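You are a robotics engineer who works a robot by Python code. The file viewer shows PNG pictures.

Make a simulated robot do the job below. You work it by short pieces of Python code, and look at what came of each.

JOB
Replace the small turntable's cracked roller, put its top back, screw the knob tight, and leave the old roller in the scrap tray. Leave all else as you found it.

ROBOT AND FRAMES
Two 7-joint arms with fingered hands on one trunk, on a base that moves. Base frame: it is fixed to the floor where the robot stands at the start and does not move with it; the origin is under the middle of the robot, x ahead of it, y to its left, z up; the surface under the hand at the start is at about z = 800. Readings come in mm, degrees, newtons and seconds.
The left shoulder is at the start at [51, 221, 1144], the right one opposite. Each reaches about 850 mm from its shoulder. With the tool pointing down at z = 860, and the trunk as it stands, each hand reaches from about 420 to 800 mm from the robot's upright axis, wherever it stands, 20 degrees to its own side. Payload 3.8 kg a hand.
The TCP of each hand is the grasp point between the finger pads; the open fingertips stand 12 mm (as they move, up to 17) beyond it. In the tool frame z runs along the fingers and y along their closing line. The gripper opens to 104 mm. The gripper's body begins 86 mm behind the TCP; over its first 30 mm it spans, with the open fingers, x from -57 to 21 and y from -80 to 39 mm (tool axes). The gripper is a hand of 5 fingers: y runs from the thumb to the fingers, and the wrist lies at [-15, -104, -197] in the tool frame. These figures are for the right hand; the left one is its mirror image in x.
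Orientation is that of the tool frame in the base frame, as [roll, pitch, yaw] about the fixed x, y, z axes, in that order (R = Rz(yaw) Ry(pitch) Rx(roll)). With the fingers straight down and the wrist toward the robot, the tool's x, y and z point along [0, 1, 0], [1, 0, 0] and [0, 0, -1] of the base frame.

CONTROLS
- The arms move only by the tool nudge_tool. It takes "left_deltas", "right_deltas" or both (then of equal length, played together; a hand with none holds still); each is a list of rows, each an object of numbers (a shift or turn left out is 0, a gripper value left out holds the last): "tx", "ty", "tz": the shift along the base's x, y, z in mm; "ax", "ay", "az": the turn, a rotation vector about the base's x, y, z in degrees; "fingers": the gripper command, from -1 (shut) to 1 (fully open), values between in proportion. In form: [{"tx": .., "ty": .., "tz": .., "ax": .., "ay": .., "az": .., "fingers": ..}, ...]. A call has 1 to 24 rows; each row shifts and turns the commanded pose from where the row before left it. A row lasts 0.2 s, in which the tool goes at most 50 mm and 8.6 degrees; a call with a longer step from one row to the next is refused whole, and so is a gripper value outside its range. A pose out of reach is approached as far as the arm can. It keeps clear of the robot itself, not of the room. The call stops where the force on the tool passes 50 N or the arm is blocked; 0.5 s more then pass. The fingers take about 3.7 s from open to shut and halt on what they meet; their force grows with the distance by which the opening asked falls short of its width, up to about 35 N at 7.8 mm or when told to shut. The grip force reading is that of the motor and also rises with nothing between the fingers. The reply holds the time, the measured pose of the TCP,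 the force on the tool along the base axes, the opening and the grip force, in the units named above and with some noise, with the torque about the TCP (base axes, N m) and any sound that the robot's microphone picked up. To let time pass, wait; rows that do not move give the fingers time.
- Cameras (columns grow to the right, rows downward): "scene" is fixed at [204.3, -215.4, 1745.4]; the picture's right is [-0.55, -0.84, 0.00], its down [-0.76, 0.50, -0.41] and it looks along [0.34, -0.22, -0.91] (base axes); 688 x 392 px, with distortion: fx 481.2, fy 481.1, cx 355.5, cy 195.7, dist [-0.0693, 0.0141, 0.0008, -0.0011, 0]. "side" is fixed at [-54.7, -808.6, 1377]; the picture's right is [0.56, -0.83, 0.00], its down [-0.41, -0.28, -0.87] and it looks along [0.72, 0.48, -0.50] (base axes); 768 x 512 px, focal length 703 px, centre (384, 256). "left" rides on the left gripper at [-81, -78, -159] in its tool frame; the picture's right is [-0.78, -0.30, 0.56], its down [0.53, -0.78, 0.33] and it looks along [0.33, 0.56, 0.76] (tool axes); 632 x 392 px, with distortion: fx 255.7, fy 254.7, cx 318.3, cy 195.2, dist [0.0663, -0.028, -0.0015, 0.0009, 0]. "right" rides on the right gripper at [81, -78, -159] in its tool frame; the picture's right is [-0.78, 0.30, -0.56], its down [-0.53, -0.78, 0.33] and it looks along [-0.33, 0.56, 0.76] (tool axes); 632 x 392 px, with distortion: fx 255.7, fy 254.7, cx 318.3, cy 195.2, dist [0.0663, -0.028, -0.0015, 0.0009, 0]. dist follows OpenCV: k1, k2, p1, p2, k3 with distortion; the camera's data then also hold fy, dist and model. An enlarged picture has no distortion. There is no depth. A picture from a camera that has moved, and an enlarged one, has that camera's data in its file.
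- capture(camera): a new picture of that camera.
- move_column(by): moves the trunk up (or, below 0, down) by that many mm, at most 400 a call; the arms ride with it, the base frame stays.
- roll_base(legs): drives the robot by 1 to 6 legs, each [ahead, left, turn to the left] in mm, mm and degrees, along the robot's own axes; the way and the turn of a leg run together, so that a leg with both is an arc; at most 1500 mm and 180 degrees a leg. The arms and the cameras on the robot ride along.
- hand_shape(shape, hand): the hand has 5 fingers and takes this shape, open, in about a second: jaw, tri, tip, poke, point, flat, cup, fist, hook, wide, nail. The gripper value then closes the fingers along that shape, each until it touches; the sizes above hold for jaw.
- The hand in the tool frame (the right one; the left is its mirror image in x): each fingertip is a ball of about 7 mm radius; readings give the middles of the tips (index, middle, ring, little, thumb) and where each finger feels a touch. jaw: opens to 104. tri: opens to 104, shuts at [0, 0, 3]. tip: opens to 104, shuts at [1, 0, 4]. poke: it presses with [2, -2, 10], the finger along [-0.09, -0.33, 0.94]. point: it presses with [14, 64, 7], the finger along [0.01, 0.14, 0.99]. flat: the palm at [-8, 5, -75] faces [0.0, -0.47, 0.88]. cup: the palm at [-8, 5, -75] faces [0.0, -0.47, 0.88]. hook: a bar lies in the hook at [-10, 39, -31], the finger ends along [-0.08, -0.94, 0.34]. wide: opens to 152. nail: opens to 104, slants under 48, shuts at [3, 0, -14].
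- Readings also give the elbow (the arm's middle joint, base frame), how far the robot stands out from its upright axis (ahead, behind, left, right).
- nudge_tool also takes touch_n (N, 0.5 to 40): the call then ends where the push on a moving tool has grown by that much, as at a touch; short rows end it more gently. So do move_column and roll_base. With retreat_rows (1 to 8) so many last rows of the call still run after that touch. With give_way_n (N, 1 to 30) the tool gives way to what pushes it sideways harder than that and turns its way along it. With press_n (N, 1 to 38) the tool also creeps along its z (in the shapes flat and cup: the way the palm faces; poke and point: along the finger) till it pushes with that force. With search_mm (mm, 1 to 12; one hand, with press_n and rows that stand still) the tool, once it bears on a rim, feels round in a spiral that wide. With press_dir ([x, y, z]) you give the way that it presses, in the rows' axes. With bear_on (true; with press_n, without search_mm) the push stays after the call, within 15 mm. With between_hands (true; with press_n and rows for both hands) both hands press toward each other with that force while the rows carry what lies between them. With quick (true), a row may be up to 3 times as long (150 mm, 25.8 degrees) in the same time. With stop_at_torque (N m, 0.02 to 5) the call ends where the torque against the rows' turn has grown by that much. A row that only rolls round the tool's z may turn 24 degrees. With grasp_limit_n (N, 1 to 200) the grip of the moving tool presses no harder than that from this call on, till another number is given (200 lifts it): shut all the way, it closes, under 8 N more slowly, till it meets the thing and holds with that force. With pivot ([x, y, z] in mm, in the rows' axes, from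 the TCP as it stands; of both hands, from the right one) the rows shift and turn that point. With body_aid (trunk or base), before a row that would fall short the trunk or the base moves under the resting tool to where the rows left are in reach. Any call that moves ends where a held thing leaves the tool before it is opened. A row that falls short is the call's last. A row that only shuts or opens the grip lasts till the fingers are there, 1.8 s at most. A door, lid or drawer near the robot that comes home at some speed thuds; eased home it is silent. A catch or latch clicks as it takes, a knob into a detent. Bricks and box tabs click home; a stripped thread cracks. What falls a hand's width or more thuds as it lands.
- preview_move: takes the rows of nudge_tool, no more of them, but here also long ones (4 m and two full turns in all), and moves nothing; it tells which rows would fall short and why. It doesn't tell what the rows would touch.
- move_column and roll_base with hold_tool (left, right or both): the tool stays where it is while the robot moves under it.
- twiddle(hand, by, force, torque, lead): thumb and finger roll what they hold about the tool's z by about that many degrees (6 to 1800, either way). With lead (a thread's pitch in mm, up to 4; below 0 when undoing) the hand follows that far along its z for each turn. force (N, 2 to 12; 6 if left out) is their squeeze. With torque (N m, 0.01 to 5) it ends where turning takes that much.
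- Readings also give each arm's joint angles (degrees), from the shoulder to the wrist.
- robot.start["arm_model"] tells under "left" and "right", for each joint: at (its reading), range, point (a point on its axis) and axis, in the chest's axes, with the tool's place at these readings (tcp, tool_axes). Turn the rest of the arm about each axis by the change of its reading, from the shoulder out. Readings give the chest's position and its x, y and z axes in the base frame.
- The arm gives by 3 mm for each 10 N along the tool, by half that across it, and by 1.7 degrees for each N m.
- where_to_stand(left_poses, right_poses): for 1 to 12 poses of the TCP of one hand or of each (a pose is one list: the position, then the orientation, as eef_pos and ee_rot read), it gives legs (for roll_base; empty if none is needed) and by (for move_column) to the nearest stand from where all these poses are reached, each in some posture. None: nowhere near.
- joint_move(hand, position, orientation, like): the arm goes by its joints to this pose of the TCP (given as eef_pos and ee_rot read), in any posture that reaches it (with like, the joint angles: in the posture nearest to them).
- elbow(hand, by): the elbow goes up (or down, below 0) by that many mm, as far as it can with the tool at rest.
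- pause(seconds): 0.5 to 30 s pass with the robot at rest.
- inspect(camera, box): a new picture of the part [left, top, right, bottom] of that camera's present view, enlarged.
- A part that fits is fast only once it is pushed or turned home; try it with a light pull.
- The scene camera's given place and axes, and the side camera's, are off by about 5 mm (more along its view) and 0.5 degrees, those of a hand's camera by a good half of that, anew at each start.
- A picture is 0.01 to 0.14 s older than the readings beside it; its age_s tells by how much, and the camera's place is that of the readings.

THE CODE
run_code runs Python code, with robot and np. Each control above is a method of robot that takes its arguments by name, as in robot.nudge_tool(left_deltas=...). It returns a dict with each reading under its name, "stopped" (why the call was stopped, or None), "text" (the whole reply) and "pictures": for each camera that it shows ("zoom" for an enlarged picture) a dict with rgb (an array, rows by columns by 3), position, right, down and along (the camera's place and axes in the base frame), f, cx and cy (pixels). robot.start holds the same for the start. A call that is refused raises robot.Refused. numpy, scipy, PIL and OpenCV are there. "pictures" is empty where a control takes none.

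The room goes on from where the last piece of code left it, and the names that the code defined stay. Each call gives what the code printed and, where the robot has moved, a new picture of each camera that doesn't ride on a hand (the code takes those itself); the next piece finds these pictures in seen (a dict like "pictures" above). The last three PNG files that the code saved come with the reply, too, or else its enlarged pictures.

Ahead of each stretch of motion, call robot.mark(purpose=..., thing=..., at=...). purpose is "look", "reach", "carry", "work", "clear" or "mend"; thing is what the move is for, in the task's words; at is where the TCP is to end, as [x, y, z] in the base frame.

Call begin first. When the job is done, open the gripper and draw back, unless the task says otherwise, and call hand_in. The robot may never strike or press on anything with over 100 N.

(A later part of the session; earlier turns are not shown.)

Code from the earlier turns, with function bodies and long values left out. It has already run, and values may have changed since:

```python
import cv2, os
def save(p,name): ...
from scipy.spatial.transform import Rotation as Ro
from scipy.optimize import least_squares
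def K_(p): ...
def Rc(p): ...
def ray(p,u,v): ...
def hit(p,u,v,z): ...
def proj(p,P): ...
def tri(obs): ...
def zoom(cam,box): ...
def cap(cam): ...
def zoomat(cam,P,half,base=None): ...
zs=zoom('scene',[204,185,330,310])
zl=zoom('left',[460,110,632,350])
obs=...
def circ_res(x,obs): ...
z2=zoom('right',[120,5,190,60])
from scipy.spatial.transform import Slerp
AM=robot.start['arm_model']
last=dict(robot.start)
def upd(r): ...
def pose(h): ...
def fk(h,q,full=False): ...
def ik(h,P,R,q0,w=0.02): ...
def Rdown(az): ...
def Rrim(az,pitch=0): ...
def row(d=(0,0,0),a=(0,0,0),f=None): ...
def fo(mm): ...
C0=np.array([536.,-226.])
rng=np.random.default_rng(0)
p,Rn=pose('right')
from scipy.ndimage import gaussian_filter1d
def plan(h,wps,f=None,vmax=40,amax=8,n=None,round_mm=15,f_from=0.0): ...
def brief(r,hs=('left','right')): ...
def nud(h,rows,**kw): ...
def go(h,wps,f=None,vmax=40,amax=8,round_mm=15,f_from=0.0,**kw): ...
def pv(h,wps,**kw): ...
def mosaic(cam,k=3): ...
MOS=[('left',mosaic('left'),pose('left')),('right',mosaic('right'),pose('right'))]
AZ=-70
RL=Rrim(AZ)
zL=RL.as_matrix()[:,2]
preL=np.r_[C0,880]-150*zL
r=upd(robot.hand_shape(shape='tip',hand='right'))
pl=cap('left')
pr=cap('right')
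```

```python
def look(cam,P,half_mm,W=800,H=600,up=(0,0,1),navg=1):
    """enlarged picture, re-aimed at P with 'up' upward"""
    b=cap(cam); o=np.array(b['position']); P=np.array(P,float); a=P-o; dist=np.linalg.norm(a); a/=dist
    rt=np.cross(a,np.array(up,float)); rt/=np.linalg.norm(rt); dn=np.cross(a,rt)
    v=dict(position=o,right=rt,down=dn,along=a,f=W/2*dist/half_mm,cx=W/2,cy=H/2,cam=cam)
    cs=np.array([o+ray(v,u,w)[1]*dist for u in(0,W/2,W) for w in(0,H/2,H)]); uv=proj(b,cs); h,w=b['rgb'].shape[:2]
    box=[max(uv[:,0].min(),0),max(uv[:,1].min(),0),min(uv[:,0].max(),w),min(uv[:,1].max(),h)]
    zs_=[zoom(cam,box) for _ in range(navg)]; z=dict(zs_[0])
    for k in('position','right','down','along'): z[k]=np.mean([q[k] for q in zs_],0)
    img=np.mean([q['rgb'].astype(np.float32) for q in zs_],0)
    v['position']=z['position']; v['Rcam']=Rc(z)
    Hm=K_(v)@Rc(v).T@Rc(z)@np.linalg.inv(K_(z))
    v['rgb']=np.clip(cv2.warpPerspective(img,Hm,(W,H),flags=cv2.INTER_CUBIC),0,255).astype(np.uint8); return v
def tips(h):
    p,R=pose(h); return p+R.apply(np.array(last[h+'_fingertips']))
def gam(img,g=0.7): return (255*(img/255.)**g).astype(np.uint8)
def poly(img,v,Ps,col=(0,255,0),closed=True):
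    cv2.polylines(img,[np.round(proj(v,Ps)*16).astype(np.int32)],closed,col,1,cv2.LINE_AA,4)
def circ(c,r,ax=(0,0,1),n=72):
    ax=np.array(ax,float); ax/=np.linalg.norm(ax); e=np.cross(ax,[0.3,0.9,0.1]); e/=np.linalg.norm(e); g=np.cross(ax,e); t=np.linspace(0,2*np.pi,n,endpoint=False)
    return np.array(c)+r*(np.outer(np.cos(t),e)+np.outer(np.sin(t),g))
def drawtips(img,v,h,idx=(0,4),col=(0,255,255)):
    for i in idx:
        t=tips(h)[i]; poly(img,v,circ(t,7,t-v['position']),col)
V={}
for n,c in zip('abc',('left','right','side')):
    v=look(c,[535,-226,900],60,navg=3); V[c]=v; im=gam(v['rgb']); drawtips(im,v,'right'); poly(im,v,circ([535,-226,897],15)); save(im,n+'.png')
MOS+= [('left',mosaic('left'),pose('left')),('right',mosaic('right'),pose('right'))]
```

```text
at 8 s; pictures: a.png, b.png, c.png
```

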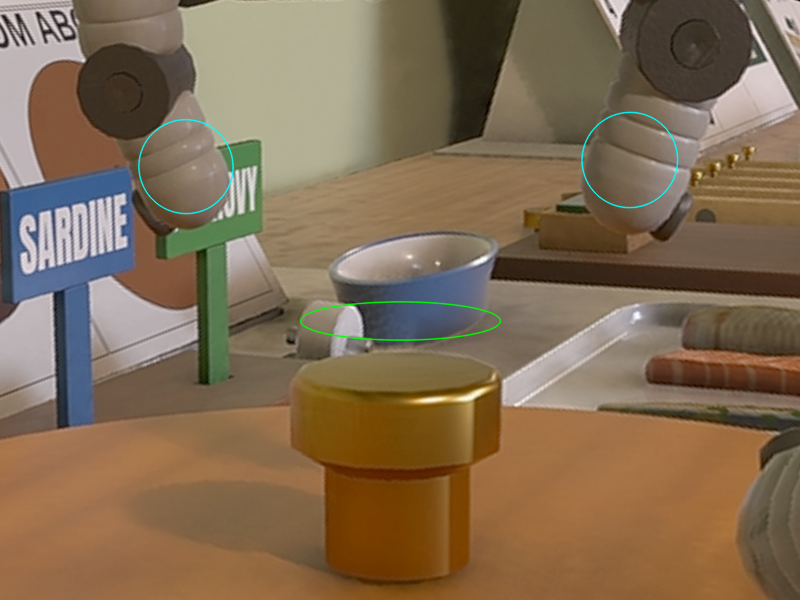

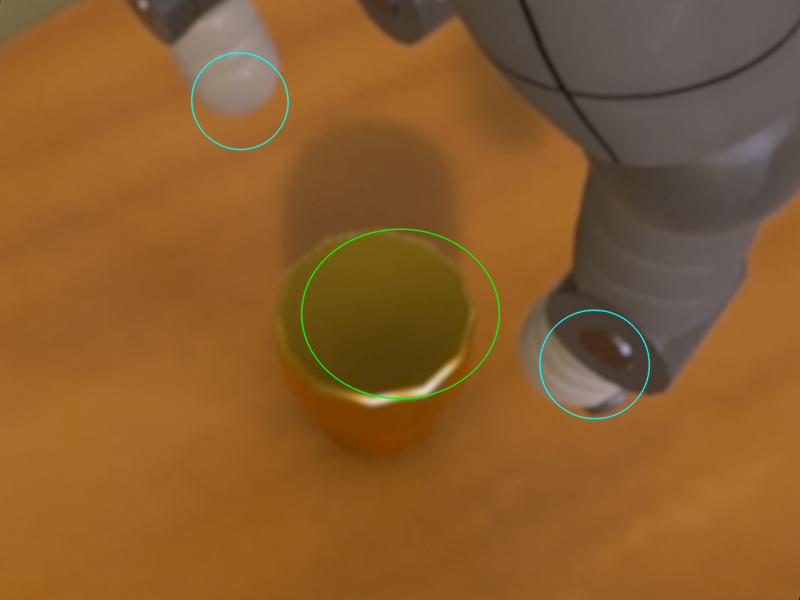

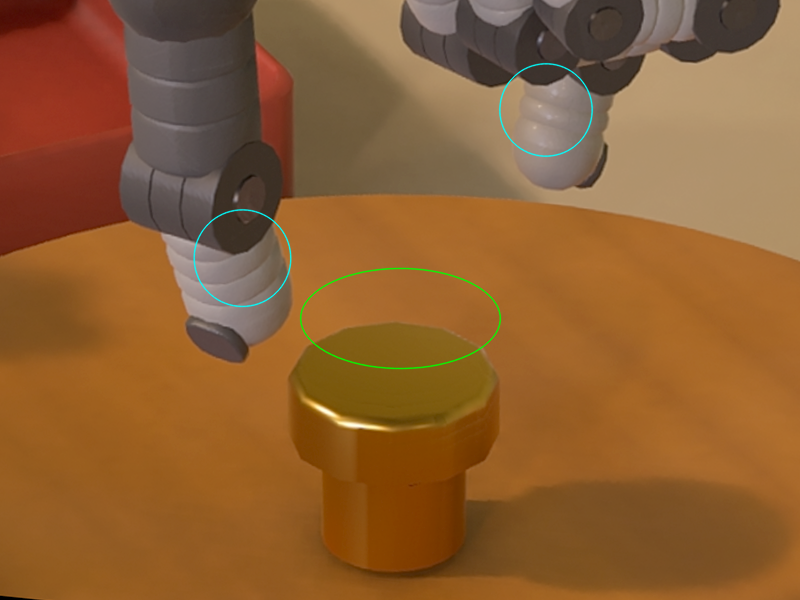

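```python
MOS+=[('scene',mosaic('scene',4),None),('side',mosaic('side',4),None)]
S1=MOS[4][1][0]; D1=MOS[5][1][0]
def patch(m,P,e1,e2,half=30,res=0.4,corr=None):
    n=int(2*half/res); g=(np.arange(n)-n/2)*res
    G=(P+g[None,:,None]*e1+g[:,None,None]*e2).reshape(-1,3)
    out=np.zeros((n,n,3),np.float32); got=np.zeros((n,n),bool)
    for t in m[1][1:]+[m[1][0]]:
        tt=corr(t,m[0]) if corr else t
        if (P-tt['position'])@Rc(tt)[:,2]/np.linalg.norm(P-tt['position'])<0.55: continue
        uv=proj(tt,G).reshape(n,n,2).astype(np.float32); H,W=t['rgb'].shape[:2]
        ok=(uv[...,0]>2)&(uv[...,0]<W-3)&(uv[...,1]>2)&(uv[...,1]<H-3)&~got
        if ok.any():
            im=cv2.remap(t['rgb'],uv[...,0],uv[...,1],cv2.INTER_LINEAR); out[ok]=im[ok]; got|=ok
    return out,got
# card planes from three points each
A=[tri([(S1,249,37),(D1,502,128)]),tri([(S1,382,8),(D1,672,185)]),tri([(S1,268,98),(D1,468,209)]),tri([(S1,418,85),(D1,646,351)])]
print(A)
A=np.array([a[0] for a in A])
B=[tri([(S1,146,176),(D1,330,213),(MOS[0][1][0],371,135)]),tri([(S1,81,46),(D1,392,56),(MOS[0][1][0],283,-25)][:2]),tri([(D1,266,20),(MOS[0][1][0],137,97)])]
print(B); B=np.array([b[0] for b in B])
def plane(A):
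    c=A.mean(0); n=np.linalg.svd(A-c)[2][2]; n=n if n[0]<0 else -n; e1=np.cross([0,0,1],n); e1/=np.linalg.norm(e1); return c,n,e1,np.cross(e1,n)
cA,nA,a1,a2=plane(A); cB,nB,b1,b2=plane(B); print(nA*100,nB*100)
def onpl(p,u,v,c,n):
    o,d=ray(p,u,v); return o+d*((c-o)@n)/(d@n)
FE=[(onpl(D1,u,v,cA,nA),a1,a2) for u,v in[(505,130),(575,152),(665,183),(474,207),(522,238),(640,290),(705,318),(520,175),(605,205),(564,286)]]
FE+=[(onpl(D1,u,v,cB,nB),b1,b2) for u,v in[(365,78),(345,108),(325,64),(315,140),(303,92)]]
sheet=np.vstack([np.hstack([patch(m,*f)[0] for f in FE]) for m in MOS]).astype(np.uint8); save(cv2.resize(sheet,None,fx=0.7,fy=0.7),'a.png')
```

```text
[(array([ 866.9, -400.3, 1024.8]), [3.84, 3.84]), (array([ 789.9, -661.4, 1025.7]), [0.98, 0.98]), (array([ 800.1, -385.9,  914.5]), [2.65, 2.65]), (array([ 683.5, -695.4,  859.3]), [5.45, 5.45])]
[(array([848. , -81.8, 801.7]), [3.47, 1.13, 2.47]), (array([ 993.1, -120.6, 1063.1]), [1.77, 1.77]), (array([1113.6,  288.9, 1061. ]), [3.93, 3.93])]
[-83.3  23.4  50.1] [-83.1  24.7  49.8]
at 8 s; pictures: a.png
```

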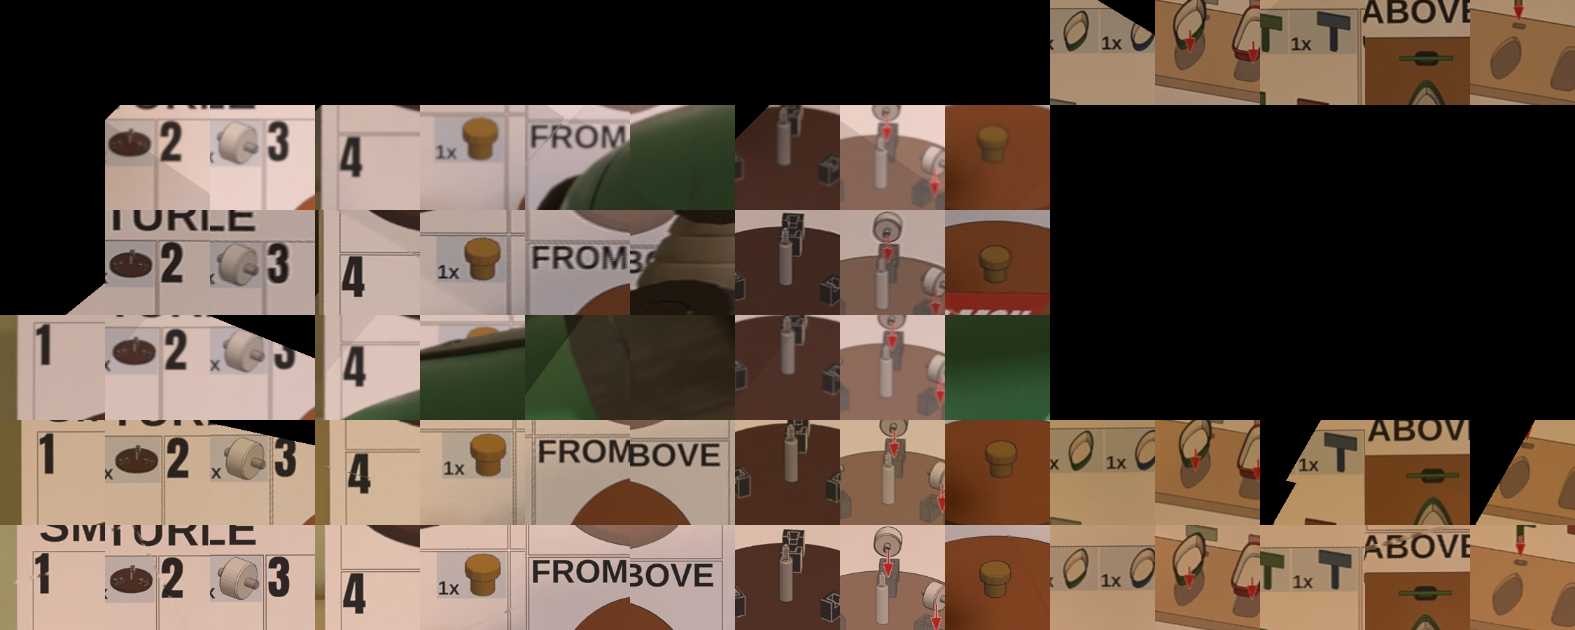

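```python
OBS={}  # name -> list of (cam, position, Rcam, dir in camera frame)
def addobs(name,cam,p,u,v):
    o,d=ray(p,u,v); R=p.get('Rcam'); R=Rc(p) if R is None else R
    OBS.setdefault(name,[]).append((cam,o,R,R.T@d))
def g_(im):
    g=np.log(im.mean(2)+20).astype(np.float32); return cv2.GaussianBlur(g,(0,0),1.5)-cv2.GaussianBlur(g,(0,0),8)
for i,f in enumerate(FE):
    ref=g_(patch(MOS[5],*f)[0])[35:115,35:115]; out=[]
    for j,m in enumerate(MOS):
        im,got=patch(m,*f)
        if got[35:115,35:115].mean()<0.97: continue
        sc=cv2.matchTemplate(g_(im),ref,cv2.TM_CCOEFF_NORMED); sc4=cv2.resize(sc,None,fx=5,fy=5,interpolation=cv2.INTER_CUBIC)
        _,mx,_,loc=cv2.minMaxLoc(sc4)
        if mx<0.8: continue
        du,dv=((loc[0]-2)/5-35)*0.4,((loc[1]-2)/5-35)*0.4; P=f[0]+du*f[1]+dv*f[2]
        addobs('f%d'%i,m[0],m[1][0],*proj(m[1][0],P)[0]); out.append((j,round(mx,2),round(du,1),round(dv,1)))
    print(i,out)
for c,p,u,v in[('scene',zs,334.5,177),('right',z2,293,146),('left',zl,579.5,160.5),('left',V['left'],396,373),('right',V['right'],375,316),('side',V['side'],394,374)]: addobs('knob',c,p,u,v)
KN={'ri':tips('right')[0],'rt':tips('right')[4],'li':tips('left')[0],'lt':tips('left')[4]}
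for n,c,u,v in[('ri','left',183,184),('rt','left',633,184),('ri','side',558,146),('rt','side',242,297),('ri','right',233,71)]: addobs(n,c,V[c],u,v)
V2={};ims=[]
for c in('left','right','side','scene'):
    v=look(c,pose('left')[0],60,W=600,H=600,navg=3,up=(0,0,1)); V2[c]=v; im=gam(v['rgb']); drawtips(im,v,'left',(0,1,2,4)); ims.append(im)
    print(c,proj(v,tips('left')).tolist())
save(np.vstack([np.hstack(ims[:2]),np.hstack(ims[2:])]),'a.png')
```

```text
0 [(3, 0.98, 0.6, -10.7), (4, 0.99, 2.6, -8.5), (5, 1.0, 0.0, 0.0)]
1 [(1, 0.97, -0.9, -9.4), (2, 1.0, -0.2, -0.2), (3, 0.98, 1.9, -10.3), (4, 1.0, 3.1, -8.5), (5, 1.0, 0.1, -0.1)]
2 [(1, 0.97, -0.3, -9.0), (2, 0.97, -0.3, 0.7), (5, 1.0, 0.0, 0.0)]
3 [(1, 0.98, -1.8, -9.3), (2, 1.0, -0.6, -1.0), (3, 0.99, 0.2, -9.7), (4, 1.0, 2.7, -8.5), (5, 1.0, 0.0, 0.0)]
4 [(1, 0.96, -1.4, -9.1), (2, 1.0, -0.2, -0.6), (4, 1.0, 3.0, -8.6), (5, 1.0, 0.0, 0.0)]
5 [(1, 0.94, -0.7, -8.3), (2, 0.98, -0.2, 0.6), (4, 1.0, 3.7, -8.6), (5, 1.0, 0.0, 0.0)]
6 [(4, 1.01, 3.8, -8.6), (5, 1.0, 0.0, 0.0)]
7 [(1, 0.89, -1.3, -9.4), (2, 1.0, -0.2, -0.6), (3, 0.98, 1.0, -10.2), (4, 1.0, 3.0, -8.3), (5, 1.0, 0.0, 0.0)]
8 [(1, 0.95, -0.8, -9.0), (2, 0.99, -0.2, 0.2), (3, 0.98, 2.2, -9.8), (4, 1.0, 3.4, -8.6), (5, 1.0, 0.0, 0.0)]
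9 [(1, 0.96, -1.4, -8.8), (2, 0.98, -0.1, 0.1), (4, 1.0, 3.4, -8.6), (5, 1.0, 0.0, 0.0)]
10 [(4, 1.0, 3.0, -7.4), (5, 1.0, -0.1, 0.1)]
11 [(0, 0.99, 0.5, -6.6), (4, 1.0, 3.4, -7.4), (5, 1.0, -0.1, 0.1)]
12 [(0, 0.99, -0.9, -7.4), (5, 1.0, 0.0, 0.0)]
13 [(0, 1.0, 0.3, -5.8), (4, 1.0, 4.1, -7.0), (5, 1.0, 0.0, 0.0)]
14 [(0, 0.99, -1.0, -6.7), (5, 1.0, 0.0, 0.0)]
left [[265.94299468848806, 408.1903952883769], [336.46758816650595, 389.2839463189922], [408.627100861124, 386.11159710765685], [495.7610308816337, 401.80094647845175], [292.3614389967114, 170.40655755036954]]
right [[331.1446935863032, 325.8301233420634], [276.6419438487737, 375.02951619991825], [212.65663494273144, 418.430187179298], [126.71463055295507, 434.5519009661292], [313.17761551363276, 268.15694915368414]]
side [[331.79468673827466, 400.7091172901927], [284.17992721298356, 431.4740118086806], [224.3841537965232, 468.57395373875966], [133.21661377316678, 495.68458917230015], [313.7859882723399, 189.40286458924334]]
scene [[320.10586450498545, 313.9051720476468], [310.7298182710376, 388.9616760340397], [287.6039313016797, 466.4296497870829], [225.86192826050265, 538.1319249619024], [316.6653073919857, 256.70666802829936]]
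at 8 s; pictures: a.png
```

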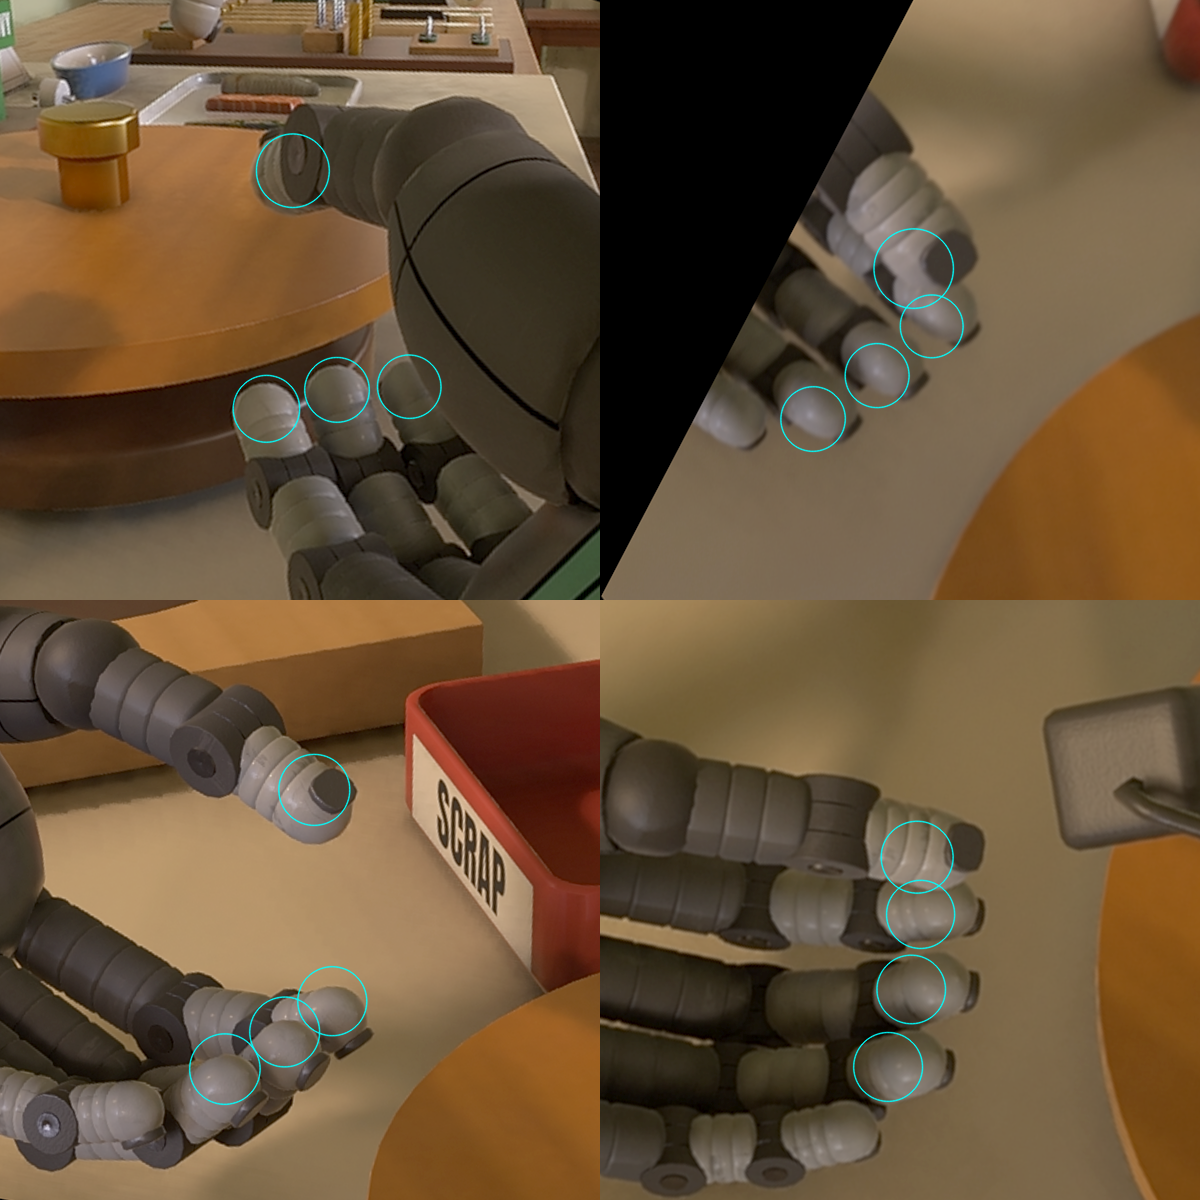

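```python
KN['lm']=tips('left')[1]; KN['lr']=tips('left')[2]
for n,c,u,v in[('li','left',267,413),('lm','left',336,395),('li','right',346,311),('lm','right',288,364),('lr','right',219,408),('li','side',333,417),('lm','side',288,451),('lr','side',226,483),('lt','side',315,206),('li','scene',343,312),('lm','scene',336,385),('lr','scene',313,462)]: addobs(n,c,V2[c],u,v)
CAMS=['scene','side','left','right']; CAL={c:np.zeros(6) for c in CAMS}; PTS={}
def BA(verbose=True):
    names=[n for n in OBS if len(OBS[n])>1 or n in KN]; X0=[]
    for n in names:
        if n in KN: X0.append(KN[n]); continue
        A=np.zeros((3,3));b=np.zeros(3)
        for c,o,R,d in OBS[n]:
            w=R@d;M=np.eye(3)-np.outer(w,w);A+=M;b+=M@o
        X0.append(np.linalg.solve(A,b))
    def res(x,pr=False):
        cal={c:x[6*i:6*i+6] for i,c in enumerate(CAMS)}; dR={c:Ro.from_rotvec(np.radians(cal[c][3:])).as_matrix() for c in CAMS}; X=x[24:].reshape(-1,3); out=[]
        for c in CAMS: out+=list(cal[c]/(np.array([4,4,7,.4,.4,.4])*(1 if c in('scene','side') else .55)))
        for n,P in zip(names,X):
            es=[]
            for c,o,R,d in OBS[n]:
                oo=o+R@cal[c][:3]; w=R@dR[c]@d; D=np.linalg.norm(P-oo); e=np.cross(w,P-oo); es.append(round(float(np.linalg.norm(e)),1))
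                out+=list(e/((0.25+D*0.0012) if c in('left','right') else 0.35))
            if n in KN: out+=list((P-KN[n])/0.7)
            if pr: print(n,P,es,(P-KN[n]) if n in KN else '')
        return np.array(out)
    s=least_squares(res,np.r_[np.concatenate([CAL[c] for c in CAMS]),np.ravel(X0)],loss='soft_l1')
    for i,c in enumerate(CAMS): CAL[c]=s.x[6*i:6*i+6]; print(c,np.round(CAL[c],2).tolist())
    for n,P in zip(names,s.x[24:].reshape(-1,3)): PTS[n]=P
    if verbose: res(s.x,True)
BA()
def cc(p,cam):
    q=dict(p); R=p.get('Rcam'); R=Rc(p) if R is None else R
    q['position']=np.array(p['position'])+R@CAL[cam][:3]; W=R@Ro.from_rotvec(np.radians(CAL[cam][3:])).as_matrix()@R.T
    for k in('right','down','along'): q[k]=W@np.array(p[k])
    q['raw']=p; return q
def lk(cam,P,half,**kw):
    b=cap(cam); b2=cc(b,cam); u,v=proj(b2,P)[0]; o,d=ray(b,u,v)
    return cc(look(cam,o+d*np.linalg.norm(np.array(P)-b2['position']),half,**kw),cam)
obs2=[(cc(p,c),pts) for (p,pts),c in zip(obs,['scene','right','left','side'])]
f=least_squares(circ_res,[537,-226,860,110],args=(obs2,),loss='soft_l1'); print(f.x,f.fun)
Kp=PTS['knob']
for n,c in zip('abc',('left','side','right')):
    v=lk(c,[Kp[0],Kp[1],845],125,W=1200,H=800,navg=3); V[c+'2']=v; im=gam(v['rgb'],0.55)
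    for z,r_ in[(f.x[2],f.x[3]),(f.x[2]-12,f.x[3]),(800,92),(818,92)]: poly(im,v,circ([Kp[0],Kp[1],z],r_))
    save(im,n+'.png')
```

```text
scene [-1.14, -0.31, 4.74, -0.41, -0.1, 0.13]
side [-1.11, -0.34, 0.89, 0.14, -0.01, 0.12]
left [-0.34, 0.82, 2.2, -0.13, 0.19, 0.13]
right [-2.8, 3.96, 2.91, -0.01, -0.22, -0.01]
f0 [ 860.  -403.9 1024.7] [0.2, 0.0, 0.1] 
f1 [ 827.9 -522.3 1026.6] [0.2, 0.2, 0.1, 0.1, 0.1] 
f2 [ 791.7 -650.3 1026.1] [0.3, 0.2, 0.1] 
f3 [ 800.9 -391.2  920.3] [0.1, 0.2, 0.2, 0.1, 0.1] 
f4 [ 768.8 -483.8  910.2] [0.1, 0.2, 0.0, 0.0] 
f5 [ 720.6 -661.1  912.8] [0.3, 0.1, 0.0, 0.0] 
f6 [ 699.3 -740.9  914.5] [0.1, 0.1] 
f7 [ 819.4 -450.8  979.2] [0.1, 0.3, 0.2, 0.0, 0.0] 
f8 [ 783.5 -585.4  982.3] [0.2, 0.2, 0.1, 0.0, 0.0] 
f9 [ 728.3 -565.   880.8] [0.3, 0.1, 0.0, 0.0] 
f10 [ 977.5  -69.9 1022.1] [0.0, 0.0] 
f11 [953.3 -40.8 967.4] [0.2, 0.1, 0.1] 
f12 [1014.2   50.8 1022.2] [0.1, 0.0] 
f13 [929.4  15.2 901. ] [0.2, 0.0, 0.0] 
f14 [991.8  91.6 965.9] [0.3, 0.0] 
knob [ 534.7 -223.7  890.1] [0.2, 0.3, 1.6, 0.2, 0.4, 0.1] 
ri [ 567.  -226.8  918. ] [0.1, 0.2, 0.1] [-0.1 -1.5 -1.9]
rt [ 500.3 -227.   918.8] [0.3, 0.1] [-0.9  0.2 -2.6]
li [490.8 -89.  855.5] [0.1, 1.0, 0.2, 0.5] [-0.2  0.1  0.3]
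lm [475.4 -94.3 855.7] [0.1, 0.1, 0.1, 0.1] [ 0.1 -0.2 -0.2]
lr [458.5 -96.6 855.1] [0.6, 0.1, 0.2] [-0.2 -0.1  0.8]
lt [485.1 -90.6 906.4] [0.1] [-0.   0.2  0.2]
[ 534.8 -224.5  860.7  109.9] [ 0.5 -0.8 -0.2 -0.3 -0.3  0.2  0.9  0.2 -0.1 -0.8 -0.8 -1.6 -0.8  5.3
  1.4 -0.9 -0.6 -2.6  1.2  0.4  0.3  0.9 -0.4 -3.9  1.6  0.6  1.4]
at 8 s; pictures: a.png, b.png, c.png
```

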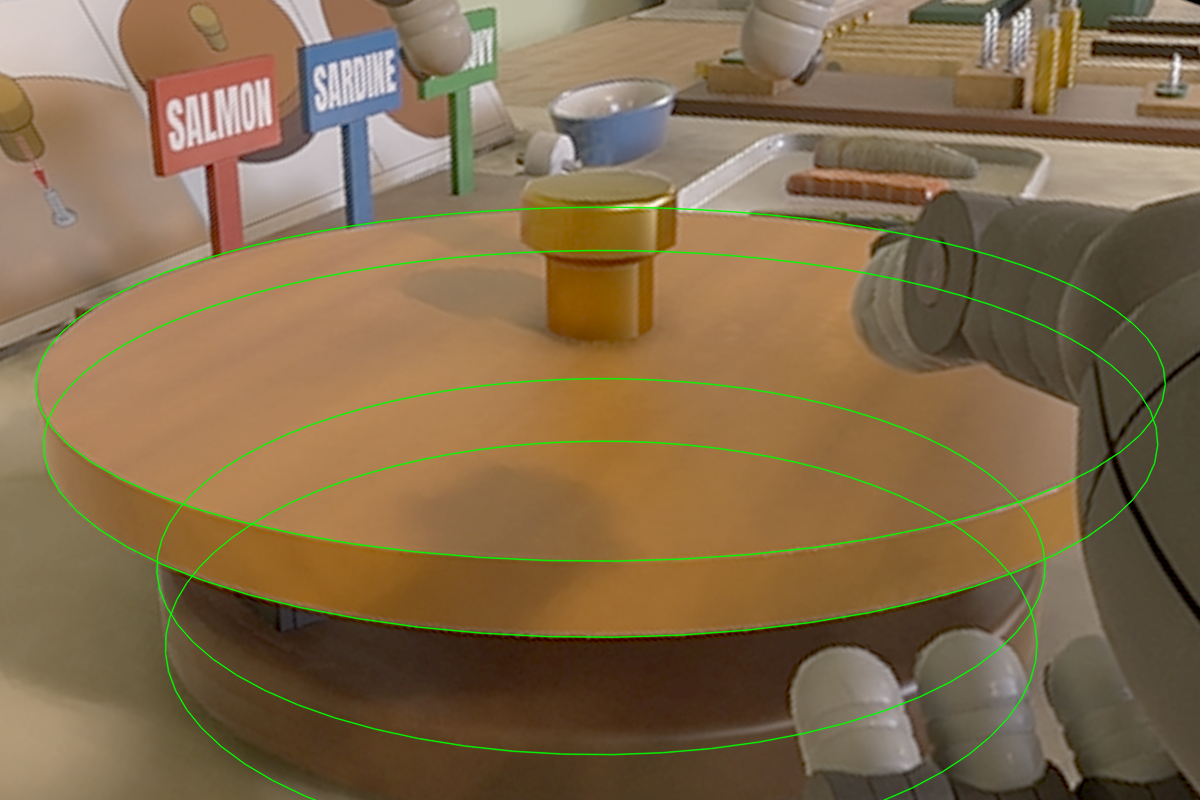

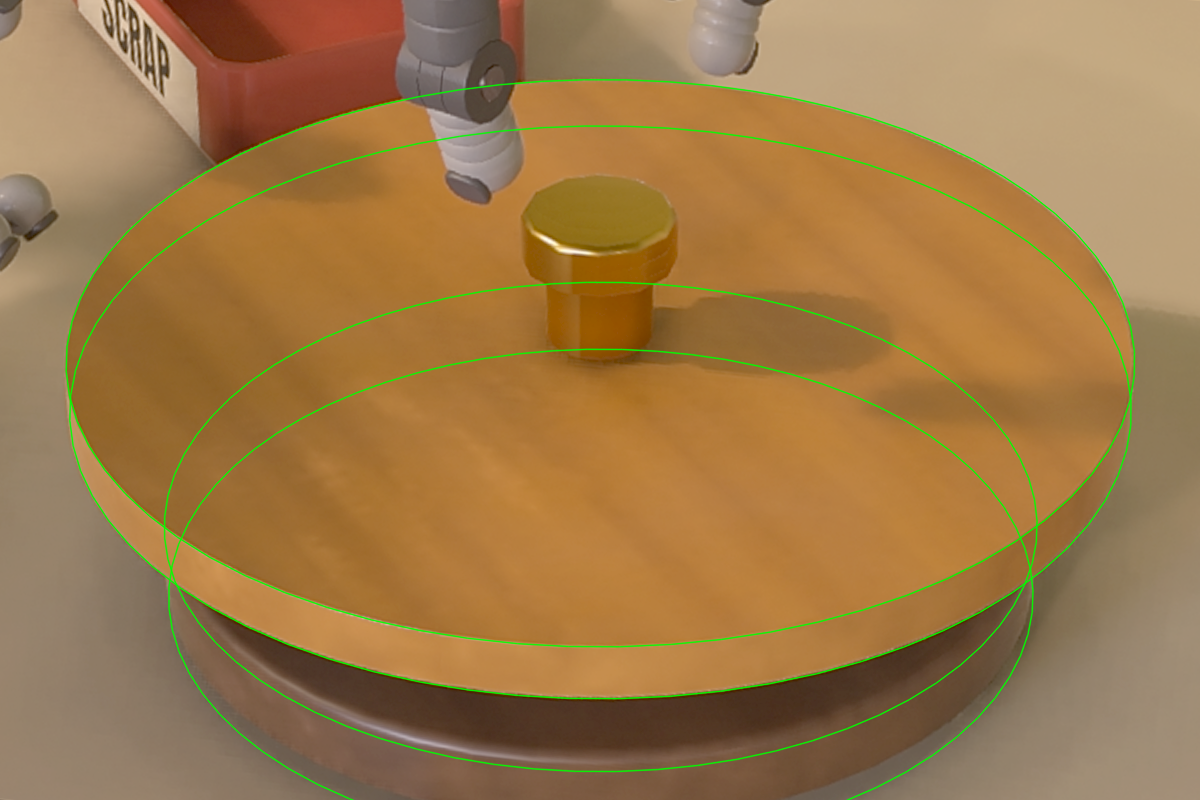

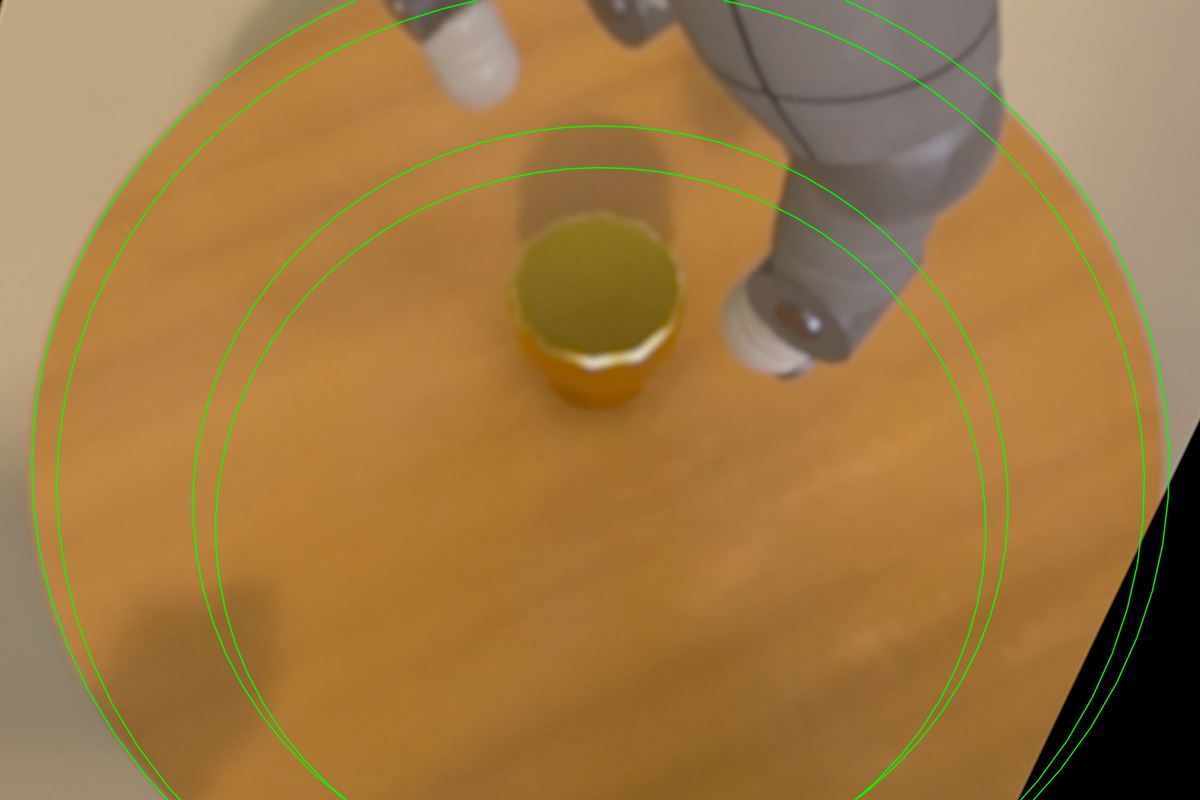

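```python
C=Kp[:2].copy()
h=hit(V['left2'],285,629,820); print('fork corner',h,np.degrees(np.arctan2(*(h[:2]-C)[::-1])),np.linalg.norm(h[:2]-C))
for uv in[(374,404),(424,392),(461,358),(474,313),(325,391)]:
    h=hit(cc(V['right'],'right'),*uv,889.5); print(np.degrees(np.arctan2(*(h[:2]-C)[::-1]))%30,np.linalg.norm(h[:2]-C))
robot.mark(purpose='reach',thing='knob',at=[535.4,-223,889.8])
go('right',[([535.4,-223,889.8],Rdown(0))],vmax=16)
def knobviews(name='a.png',z=875,half=60):
    ims=[]
    for c in('left','side'):
        v=lk(c,[C[0],C[1],z],half,W=700,H=600,navg=2); V[c]=v; im=gam(v['rgb'],0.6); poly(im,v,circ([C[0],C[1],890.1],16)); ims.append(im)
    save(np.hstack(ims),name)
knobviews()
```

```text
fork corner [ 586.9 -165.3  820. ] 48.24581716192783 78.38213053482185
12.845008682135585 14.714720287219235
13.228256316544815 14.509940667857128
15.535136975119201 14.396535664807827
17.994368850220553 14.798725752506996
12.897247654085703 14.718981478879712
t 9.1 stopped: None
right [535.7, -222.5, 890.3] [180.0, -0.1, 90.0] F [0.2, 0.3, 0.4] T [-0.02, 0.0, -0.02] w 51.7 gf 0.0 
  tips [[0.7, 32.7, 4.0], [-9.1, -3.7, -46.8], [-24.8, -7.9, -56.2], [-37.0, -8.1, -61.1], [-1.2, -33.2, 2.5]] 
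  q [-40.4, 132.8, 30.5, 114.9, 61.2, -39.1, 80.0] elb [225.7, -423.8, 1264.1]
  > right joints allow a turn about the tool's z of: [80.0, -20.0]
at 9 s; pictures: scene, side, a.png
```

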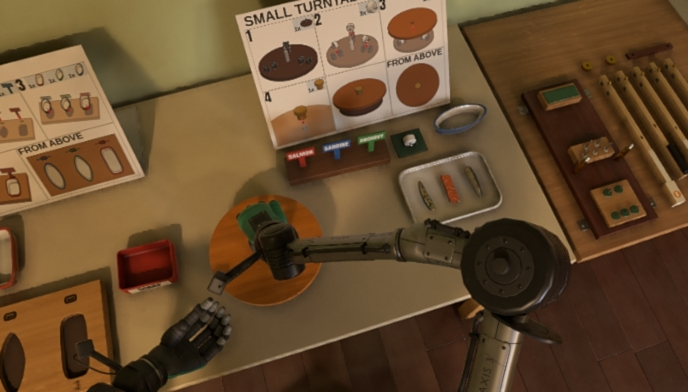

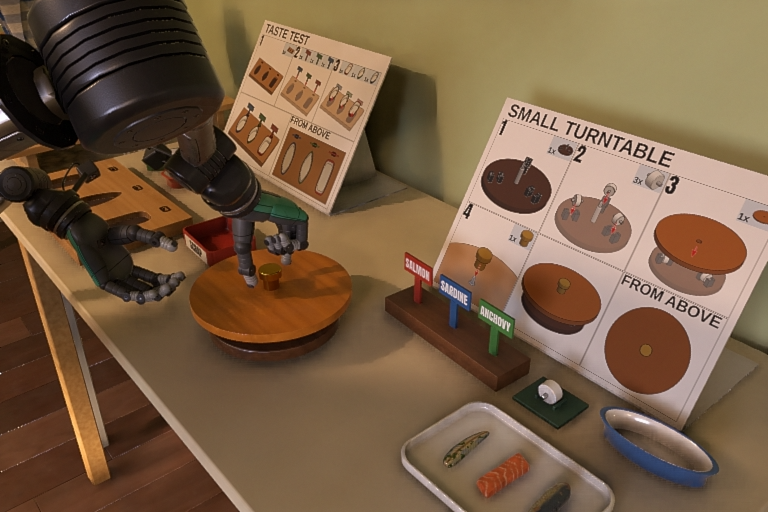

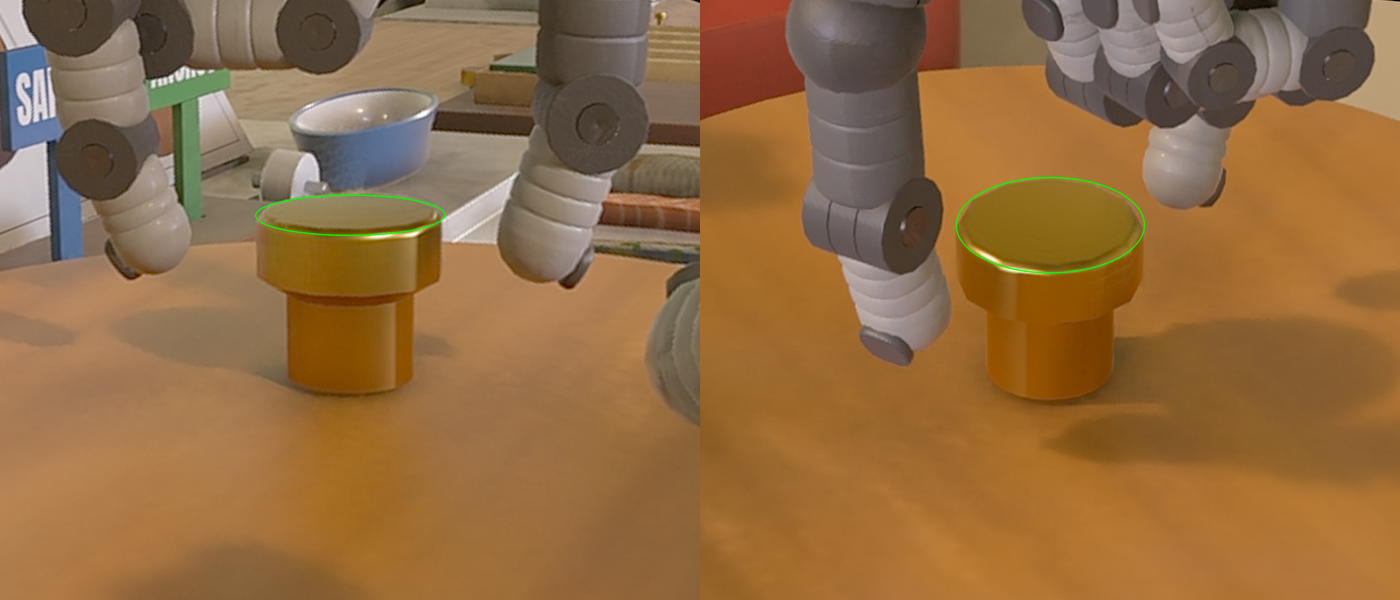

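```python
a=tri([(V['left'],150,232),(V['side'],482,170)]); b=tri([(V['left'],543,237),(V['side'],205,309)]); print(a,b,(a[0]+b[0])/2); print(tips('right')[[0,4]])
for k in range(4):
    p=cap('right'); print(p['position'],np.round(p['along'],4).tolist())
print(MOS[3][1][0]['position'],np.mean([t['position'] for t in MOS[3][1]],0))
print(last['text'])
```

```text
(array([ 568.8, -222.5,  886.4]), [0.18, 0.18]) (array([ 502. , -222.3,  886.9]), [0.17, 0.17]) [ 535.4 -222.4  886.7]
[[ 568.4 -221.8  886.3]
 [ 502.5 -223.7  887.8]]
[ 457.9 -141.1 1050.1] [0.5551, -0.3341, -0.7617]
[ 457.9 -141.1 1050.1] [0.5551, -0.3341, -0.7617]
[ 457.9 -141.1 1050.1] [0.5551, -0.3341, -0.7617]
[ 457.9 -141.1 1050.1] [0.5551, -0.3341, -0.7617]
[ 456.3 -145.5 1083.7] [ 456.3 -145.5 1083.7]
clock: 9.1
left_eef_pos: [484.3, -87.6, 880.1]
left_ee_rot: [-89.9, 0.0, -160.0]
left_wrist_force: [0.2, 0.4, 0.3]
left_ft_torque: [-0.04, -0.01, 0.02]
left_grip_width: 36.4
left_gripper_force: 0.0
left_shape: jaw
left_fingertips: [[-6.2, 25.1, 3.6], [10.4, 24.4, 3.0], [26.8, 26.0, -0.4], [42.3, 28.2, -11.7], [0.0, -25.9, 3.3]]
left_joint angles: [23.1, 13.1, -30.9, 109.8, 48.3, -69.0, 148.1]
left_elbow: [149.1, 273.5, 871.9]
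right_eef_pos: [535.7, -222.5, 890.3]
right_ee_rot: [180.0, -0.1, 90.0]
right_wrist_force: [0.2, 0.3, 0.4]
right_ft_torque: [-0.02, 0.0, -0.02]
right_grip_width: 51.7
right_gripper_force: 0.0
right_shape: tip
right_fingertips: [[0.7, 32.7, 4.0], [-9.1, -3.7, -46.8], [-24.8, -7.9, -56.2], [-37.0, -8.1, -61.1], [-1.2, -33.2, 2.5]]
right_joint angles: [-40.4, 132.8, 30.5, 114.9, 61.2, -39.1, 80.0]
right_elbow: [225.7, -423.8, 1264.1]
right joints allow a turn about the tool's z of: [80.0, -20.0]
trunk travel left (down, up): [-223.0, 234.0]
robot x, y, heading: [1.2, -1.5, 0.0]
stands out: [590.0, 316.0, 337.0, 505.0]
chest position: [12.7, -0.9, 1150.1]
chest axes: [[0.9896, 0.0, -0.1441], [0.0, 1.0, 0.0], [0.1441, 0.0, 0.9896]]
at 9 s; pictures: none, as the robot has not moved
```

```python
robot.mark(purpose='work',thing='knob',at=[534.8,-223.7,889])
nud('right',[row((-0.7,-1.2,-1.6),f=fo(37))])
r=upd(robot.twiddle(hand='right',by=-40,force=10,lead=-1.0)); brief(r,('right',))
knobviews()
v=lk('left',[C[0],C[1],845],125,W=1200,H=800,navg=2); save(gam(v['rgb'],0.55),'b.png')
```

```text
t 9.9 stopped: None
right [535.9, -222.9, 889.7] [180.0, -0.1, 90.0] F [0.3, -0.2, 0.3] T [0.02, 0.01, 0.03] w 37.6 gf 0.1 
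  tips [[1.0, 21.6, 2.8], [-8.9, -3.8, -48.0], [-24.8, -7.9, -56.2], [-35.4, -6.9, -62.5], [0.1, -23.7, 2.7]] 
  q [-40.4, 132.5, 30.2, 115.0, 60.9, -39.0, 80.0] elb [227.6, -428.2, 1263.0]
  > right joints allow a turn about the tool's z of: [80.0, -20.0]
t 19.9 stopped: None
right [536.0, -223.2, 890.3] [179.8, -0.3, 70.2] F [0.2, 0.1, -0.5] T [0.02, 0.02, -0.01] w 39.1 gf 0.0 
  tips [[-0.1, 26.1, 4.0], [-8.9, -3.8, -48.0], [-25.2, -6.8, -57.8], [-37.7, -8.0, -64.6], [-0.4, -26.6, 3.7]] 
  q [-45.9, 135.1, 37.6, 114.7, 60.1, -55.5, 99.3] elb [245.1, -416.3, 1254.4]
  > left_mean force: [-0.06, -0.04, -0.12]
  > right_mean force: [0.3, 1.54, -0.01]
  > fingers rolled: -40.0
  > strokes: 1
at 20 s; pictures: scene, side, a.png, b.png
```

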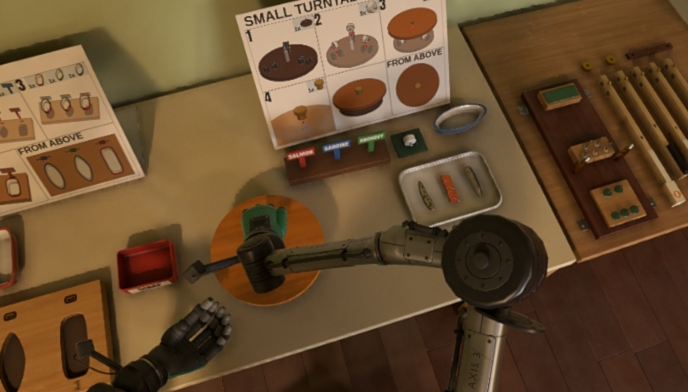

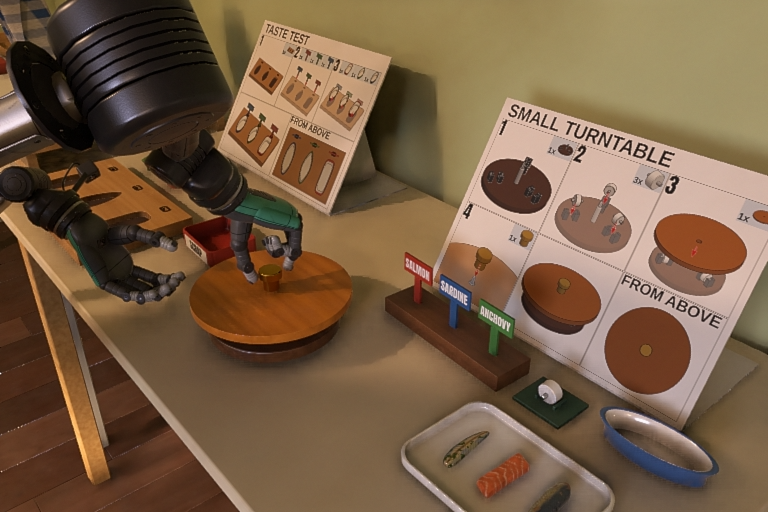

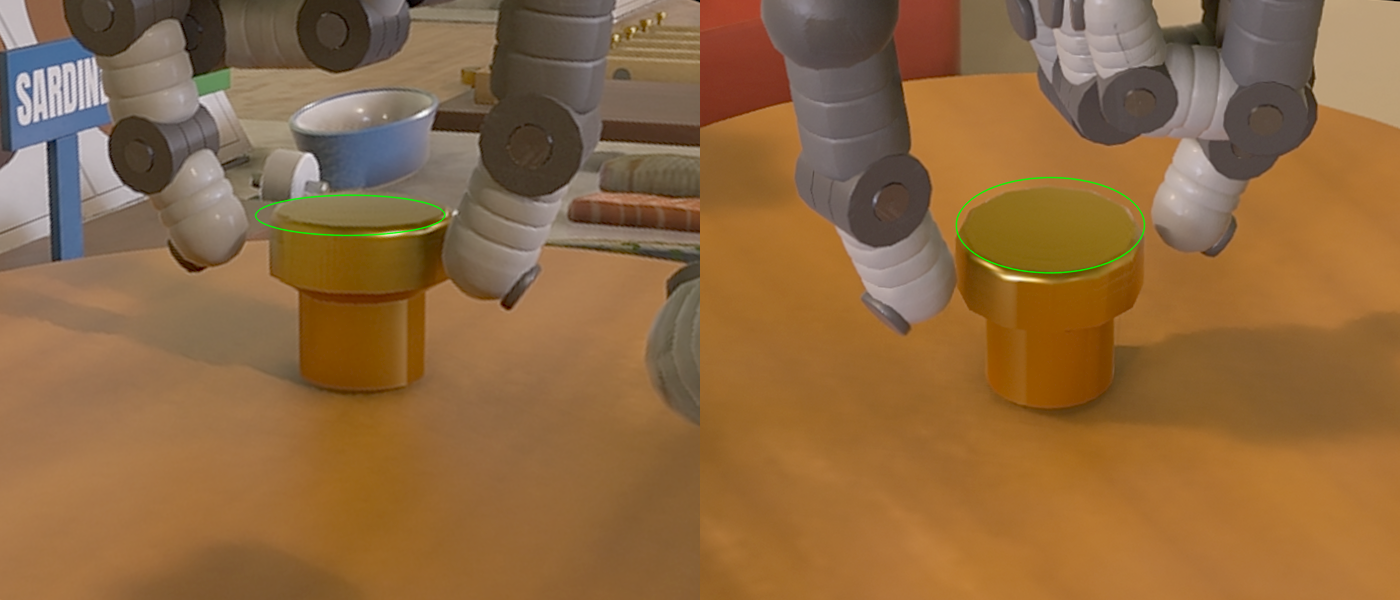

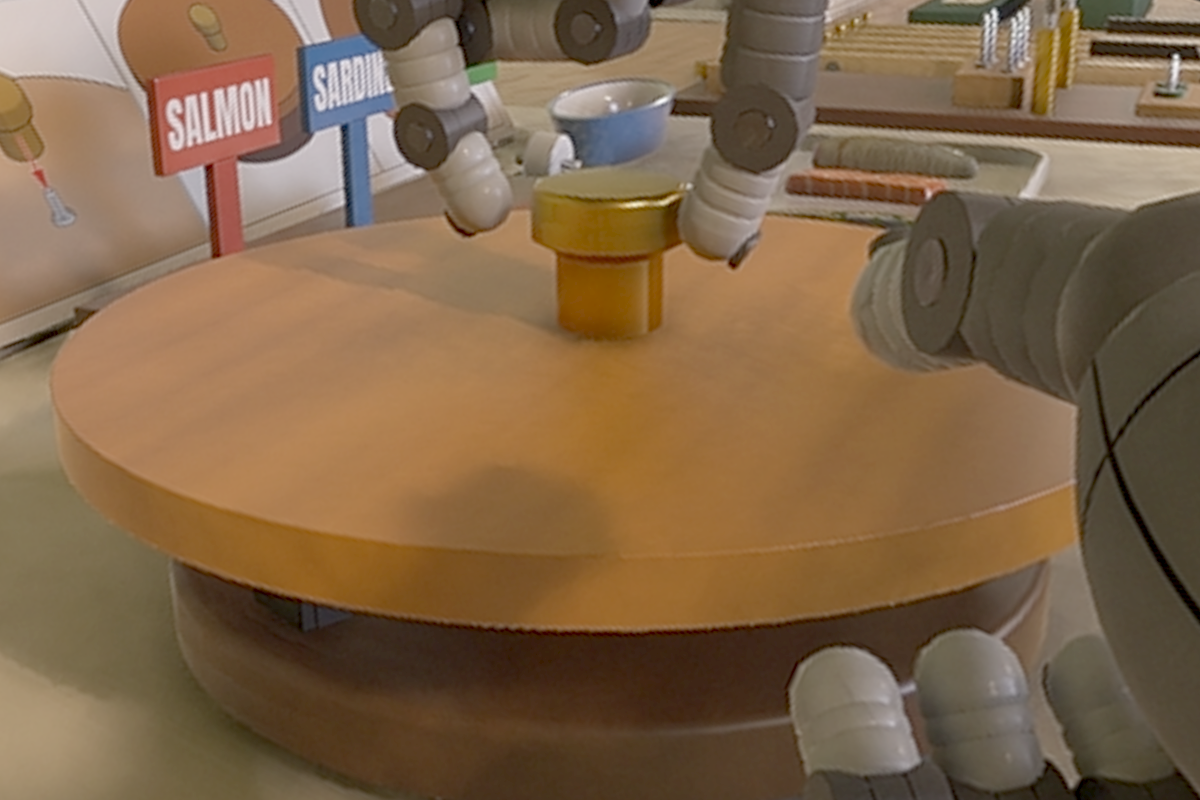

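```python
print(last['text'])
print(tri([(V['left'],362,213),(V['side'],349,233)]))
h=hit(v,308,628,820); print('fork',h)
for s in(1,-1):
    print(s,robot.preview_move(right_deltas=[row(a=(0,0,10*s))]*20)['text'])
vr=lk('right',[C[0],C[1],888],40,navg=2); save(gam(vr['rgb']),'a.png')
```

```text
clock: 19.9
left_eef_pos: [484.2, -87.6, 880.2]
left_ee_rot: [-89.9, 0.0, -160.0]
left_wrist_force: [0.2, 0.3, 0.3]
left_mean force: [-0.06, -0.04, -0.12]
left_ft_torque: [0.0, -0.02, 0.02]
left_grip_width: 36.4
left_gripper_force: 0.0
left_shape: jaw
left_fingertips: [[-6.2, 25.1, 3.6], [10.4, 24.4, 3.0], [26.8, 26.0, -0.4], [42.3, 28.2, -11.7], [0.0, -25.9, 3.3]]
left_joint angles: [23.1, 13.1, -30.9, 109.8, 48.3, -69.0, 148.1]
left_elbow: [149.1, 273.5, 871.9]
right_eef_pos: [536.0, -223.2, 890.3]
right_ee_rot: [179.8, -0.3, 70.2]
right_wrist_force: [0.2, 0.1, -0.5]
right_mean force: [0.3, 1.54, -0.01]
right_ft_torque: [0.02, 0.02, -0.01]
right_grip_width: 39.1
right_gripper_force: 0.0
right_shape: tip
right_fingertips: [[-0.1, 26.1, 4.0], [-8.9, -3.8, -48.0], [-25.2, -6.8, -57.8], [-37.7, -8.0, -64.6], [-0.4, -26.6, 3.7]]
right_joint angles: [-45.9, 135.1, 37.6, 114.7, 60.1, -55.5, 99.3]
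right_elbow: [245.1, -416.3, 1254.4]
trunk travel left (down, up): [-222.0, 234.0]
robot x, y, heading: [1.2, -1.5, 0.0]
stands out: [587.0, 316.0, 337.0, 494.0]
chest position: [12.7, -1.0, 1150.1]
chest axes: [[0.9896, 0.0, -0.144], [0.0, 1.0, 0.0001], [0.144, -0.0001, 0.9896]]
fingers rolled: -40.0
strokes: 1
(array([ 532.8, -225.5,  889.9]), [0.02, 0.02])
fork [ 582.9 -166.   820. ]
1 right hand would fall short: row 16, 17, 18, 19, 20 (row 16: joint 1, 2 at its end (1 is at the shoulder); short by 2.0 mm and 12.0 degrees; another posture of the arm reaches the last pose; with body_aid the robot looks for a place from which the rows are in reach)
right fingertips at the last pose, as now bent (base frame): [[510.0, -223.0, 886.0], [540.0, -214.0, 938.0], [542.0, -198.0, 948.0], [544.0, -186.0, 954.0], [563.0, -223.0, 887.0]]
-1 right hand would fall short: row 7, 8, 9, 10, 11, 12, 13, 14, 15, 16, 17, 18, 19, 20 (row 7: joint 1, 2 at its end (1 is at the shoulder); short by 3.0 mm and 7.0 degrees; another posture of the arm reaches the last pose; with body_aid the robot looks for a place from which the rows are in reach)
right fingertips at the last pose, as now bent (base frame): [[516.0, -207.0, 886.0], [545.0, -219.0, 938.0], [557.0, -208.0, 948.0], [566.0, -200.0, 954.0], [557.0, -241.0, 887.0]]
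at 20 s; pictures: scene, side, a.png
```

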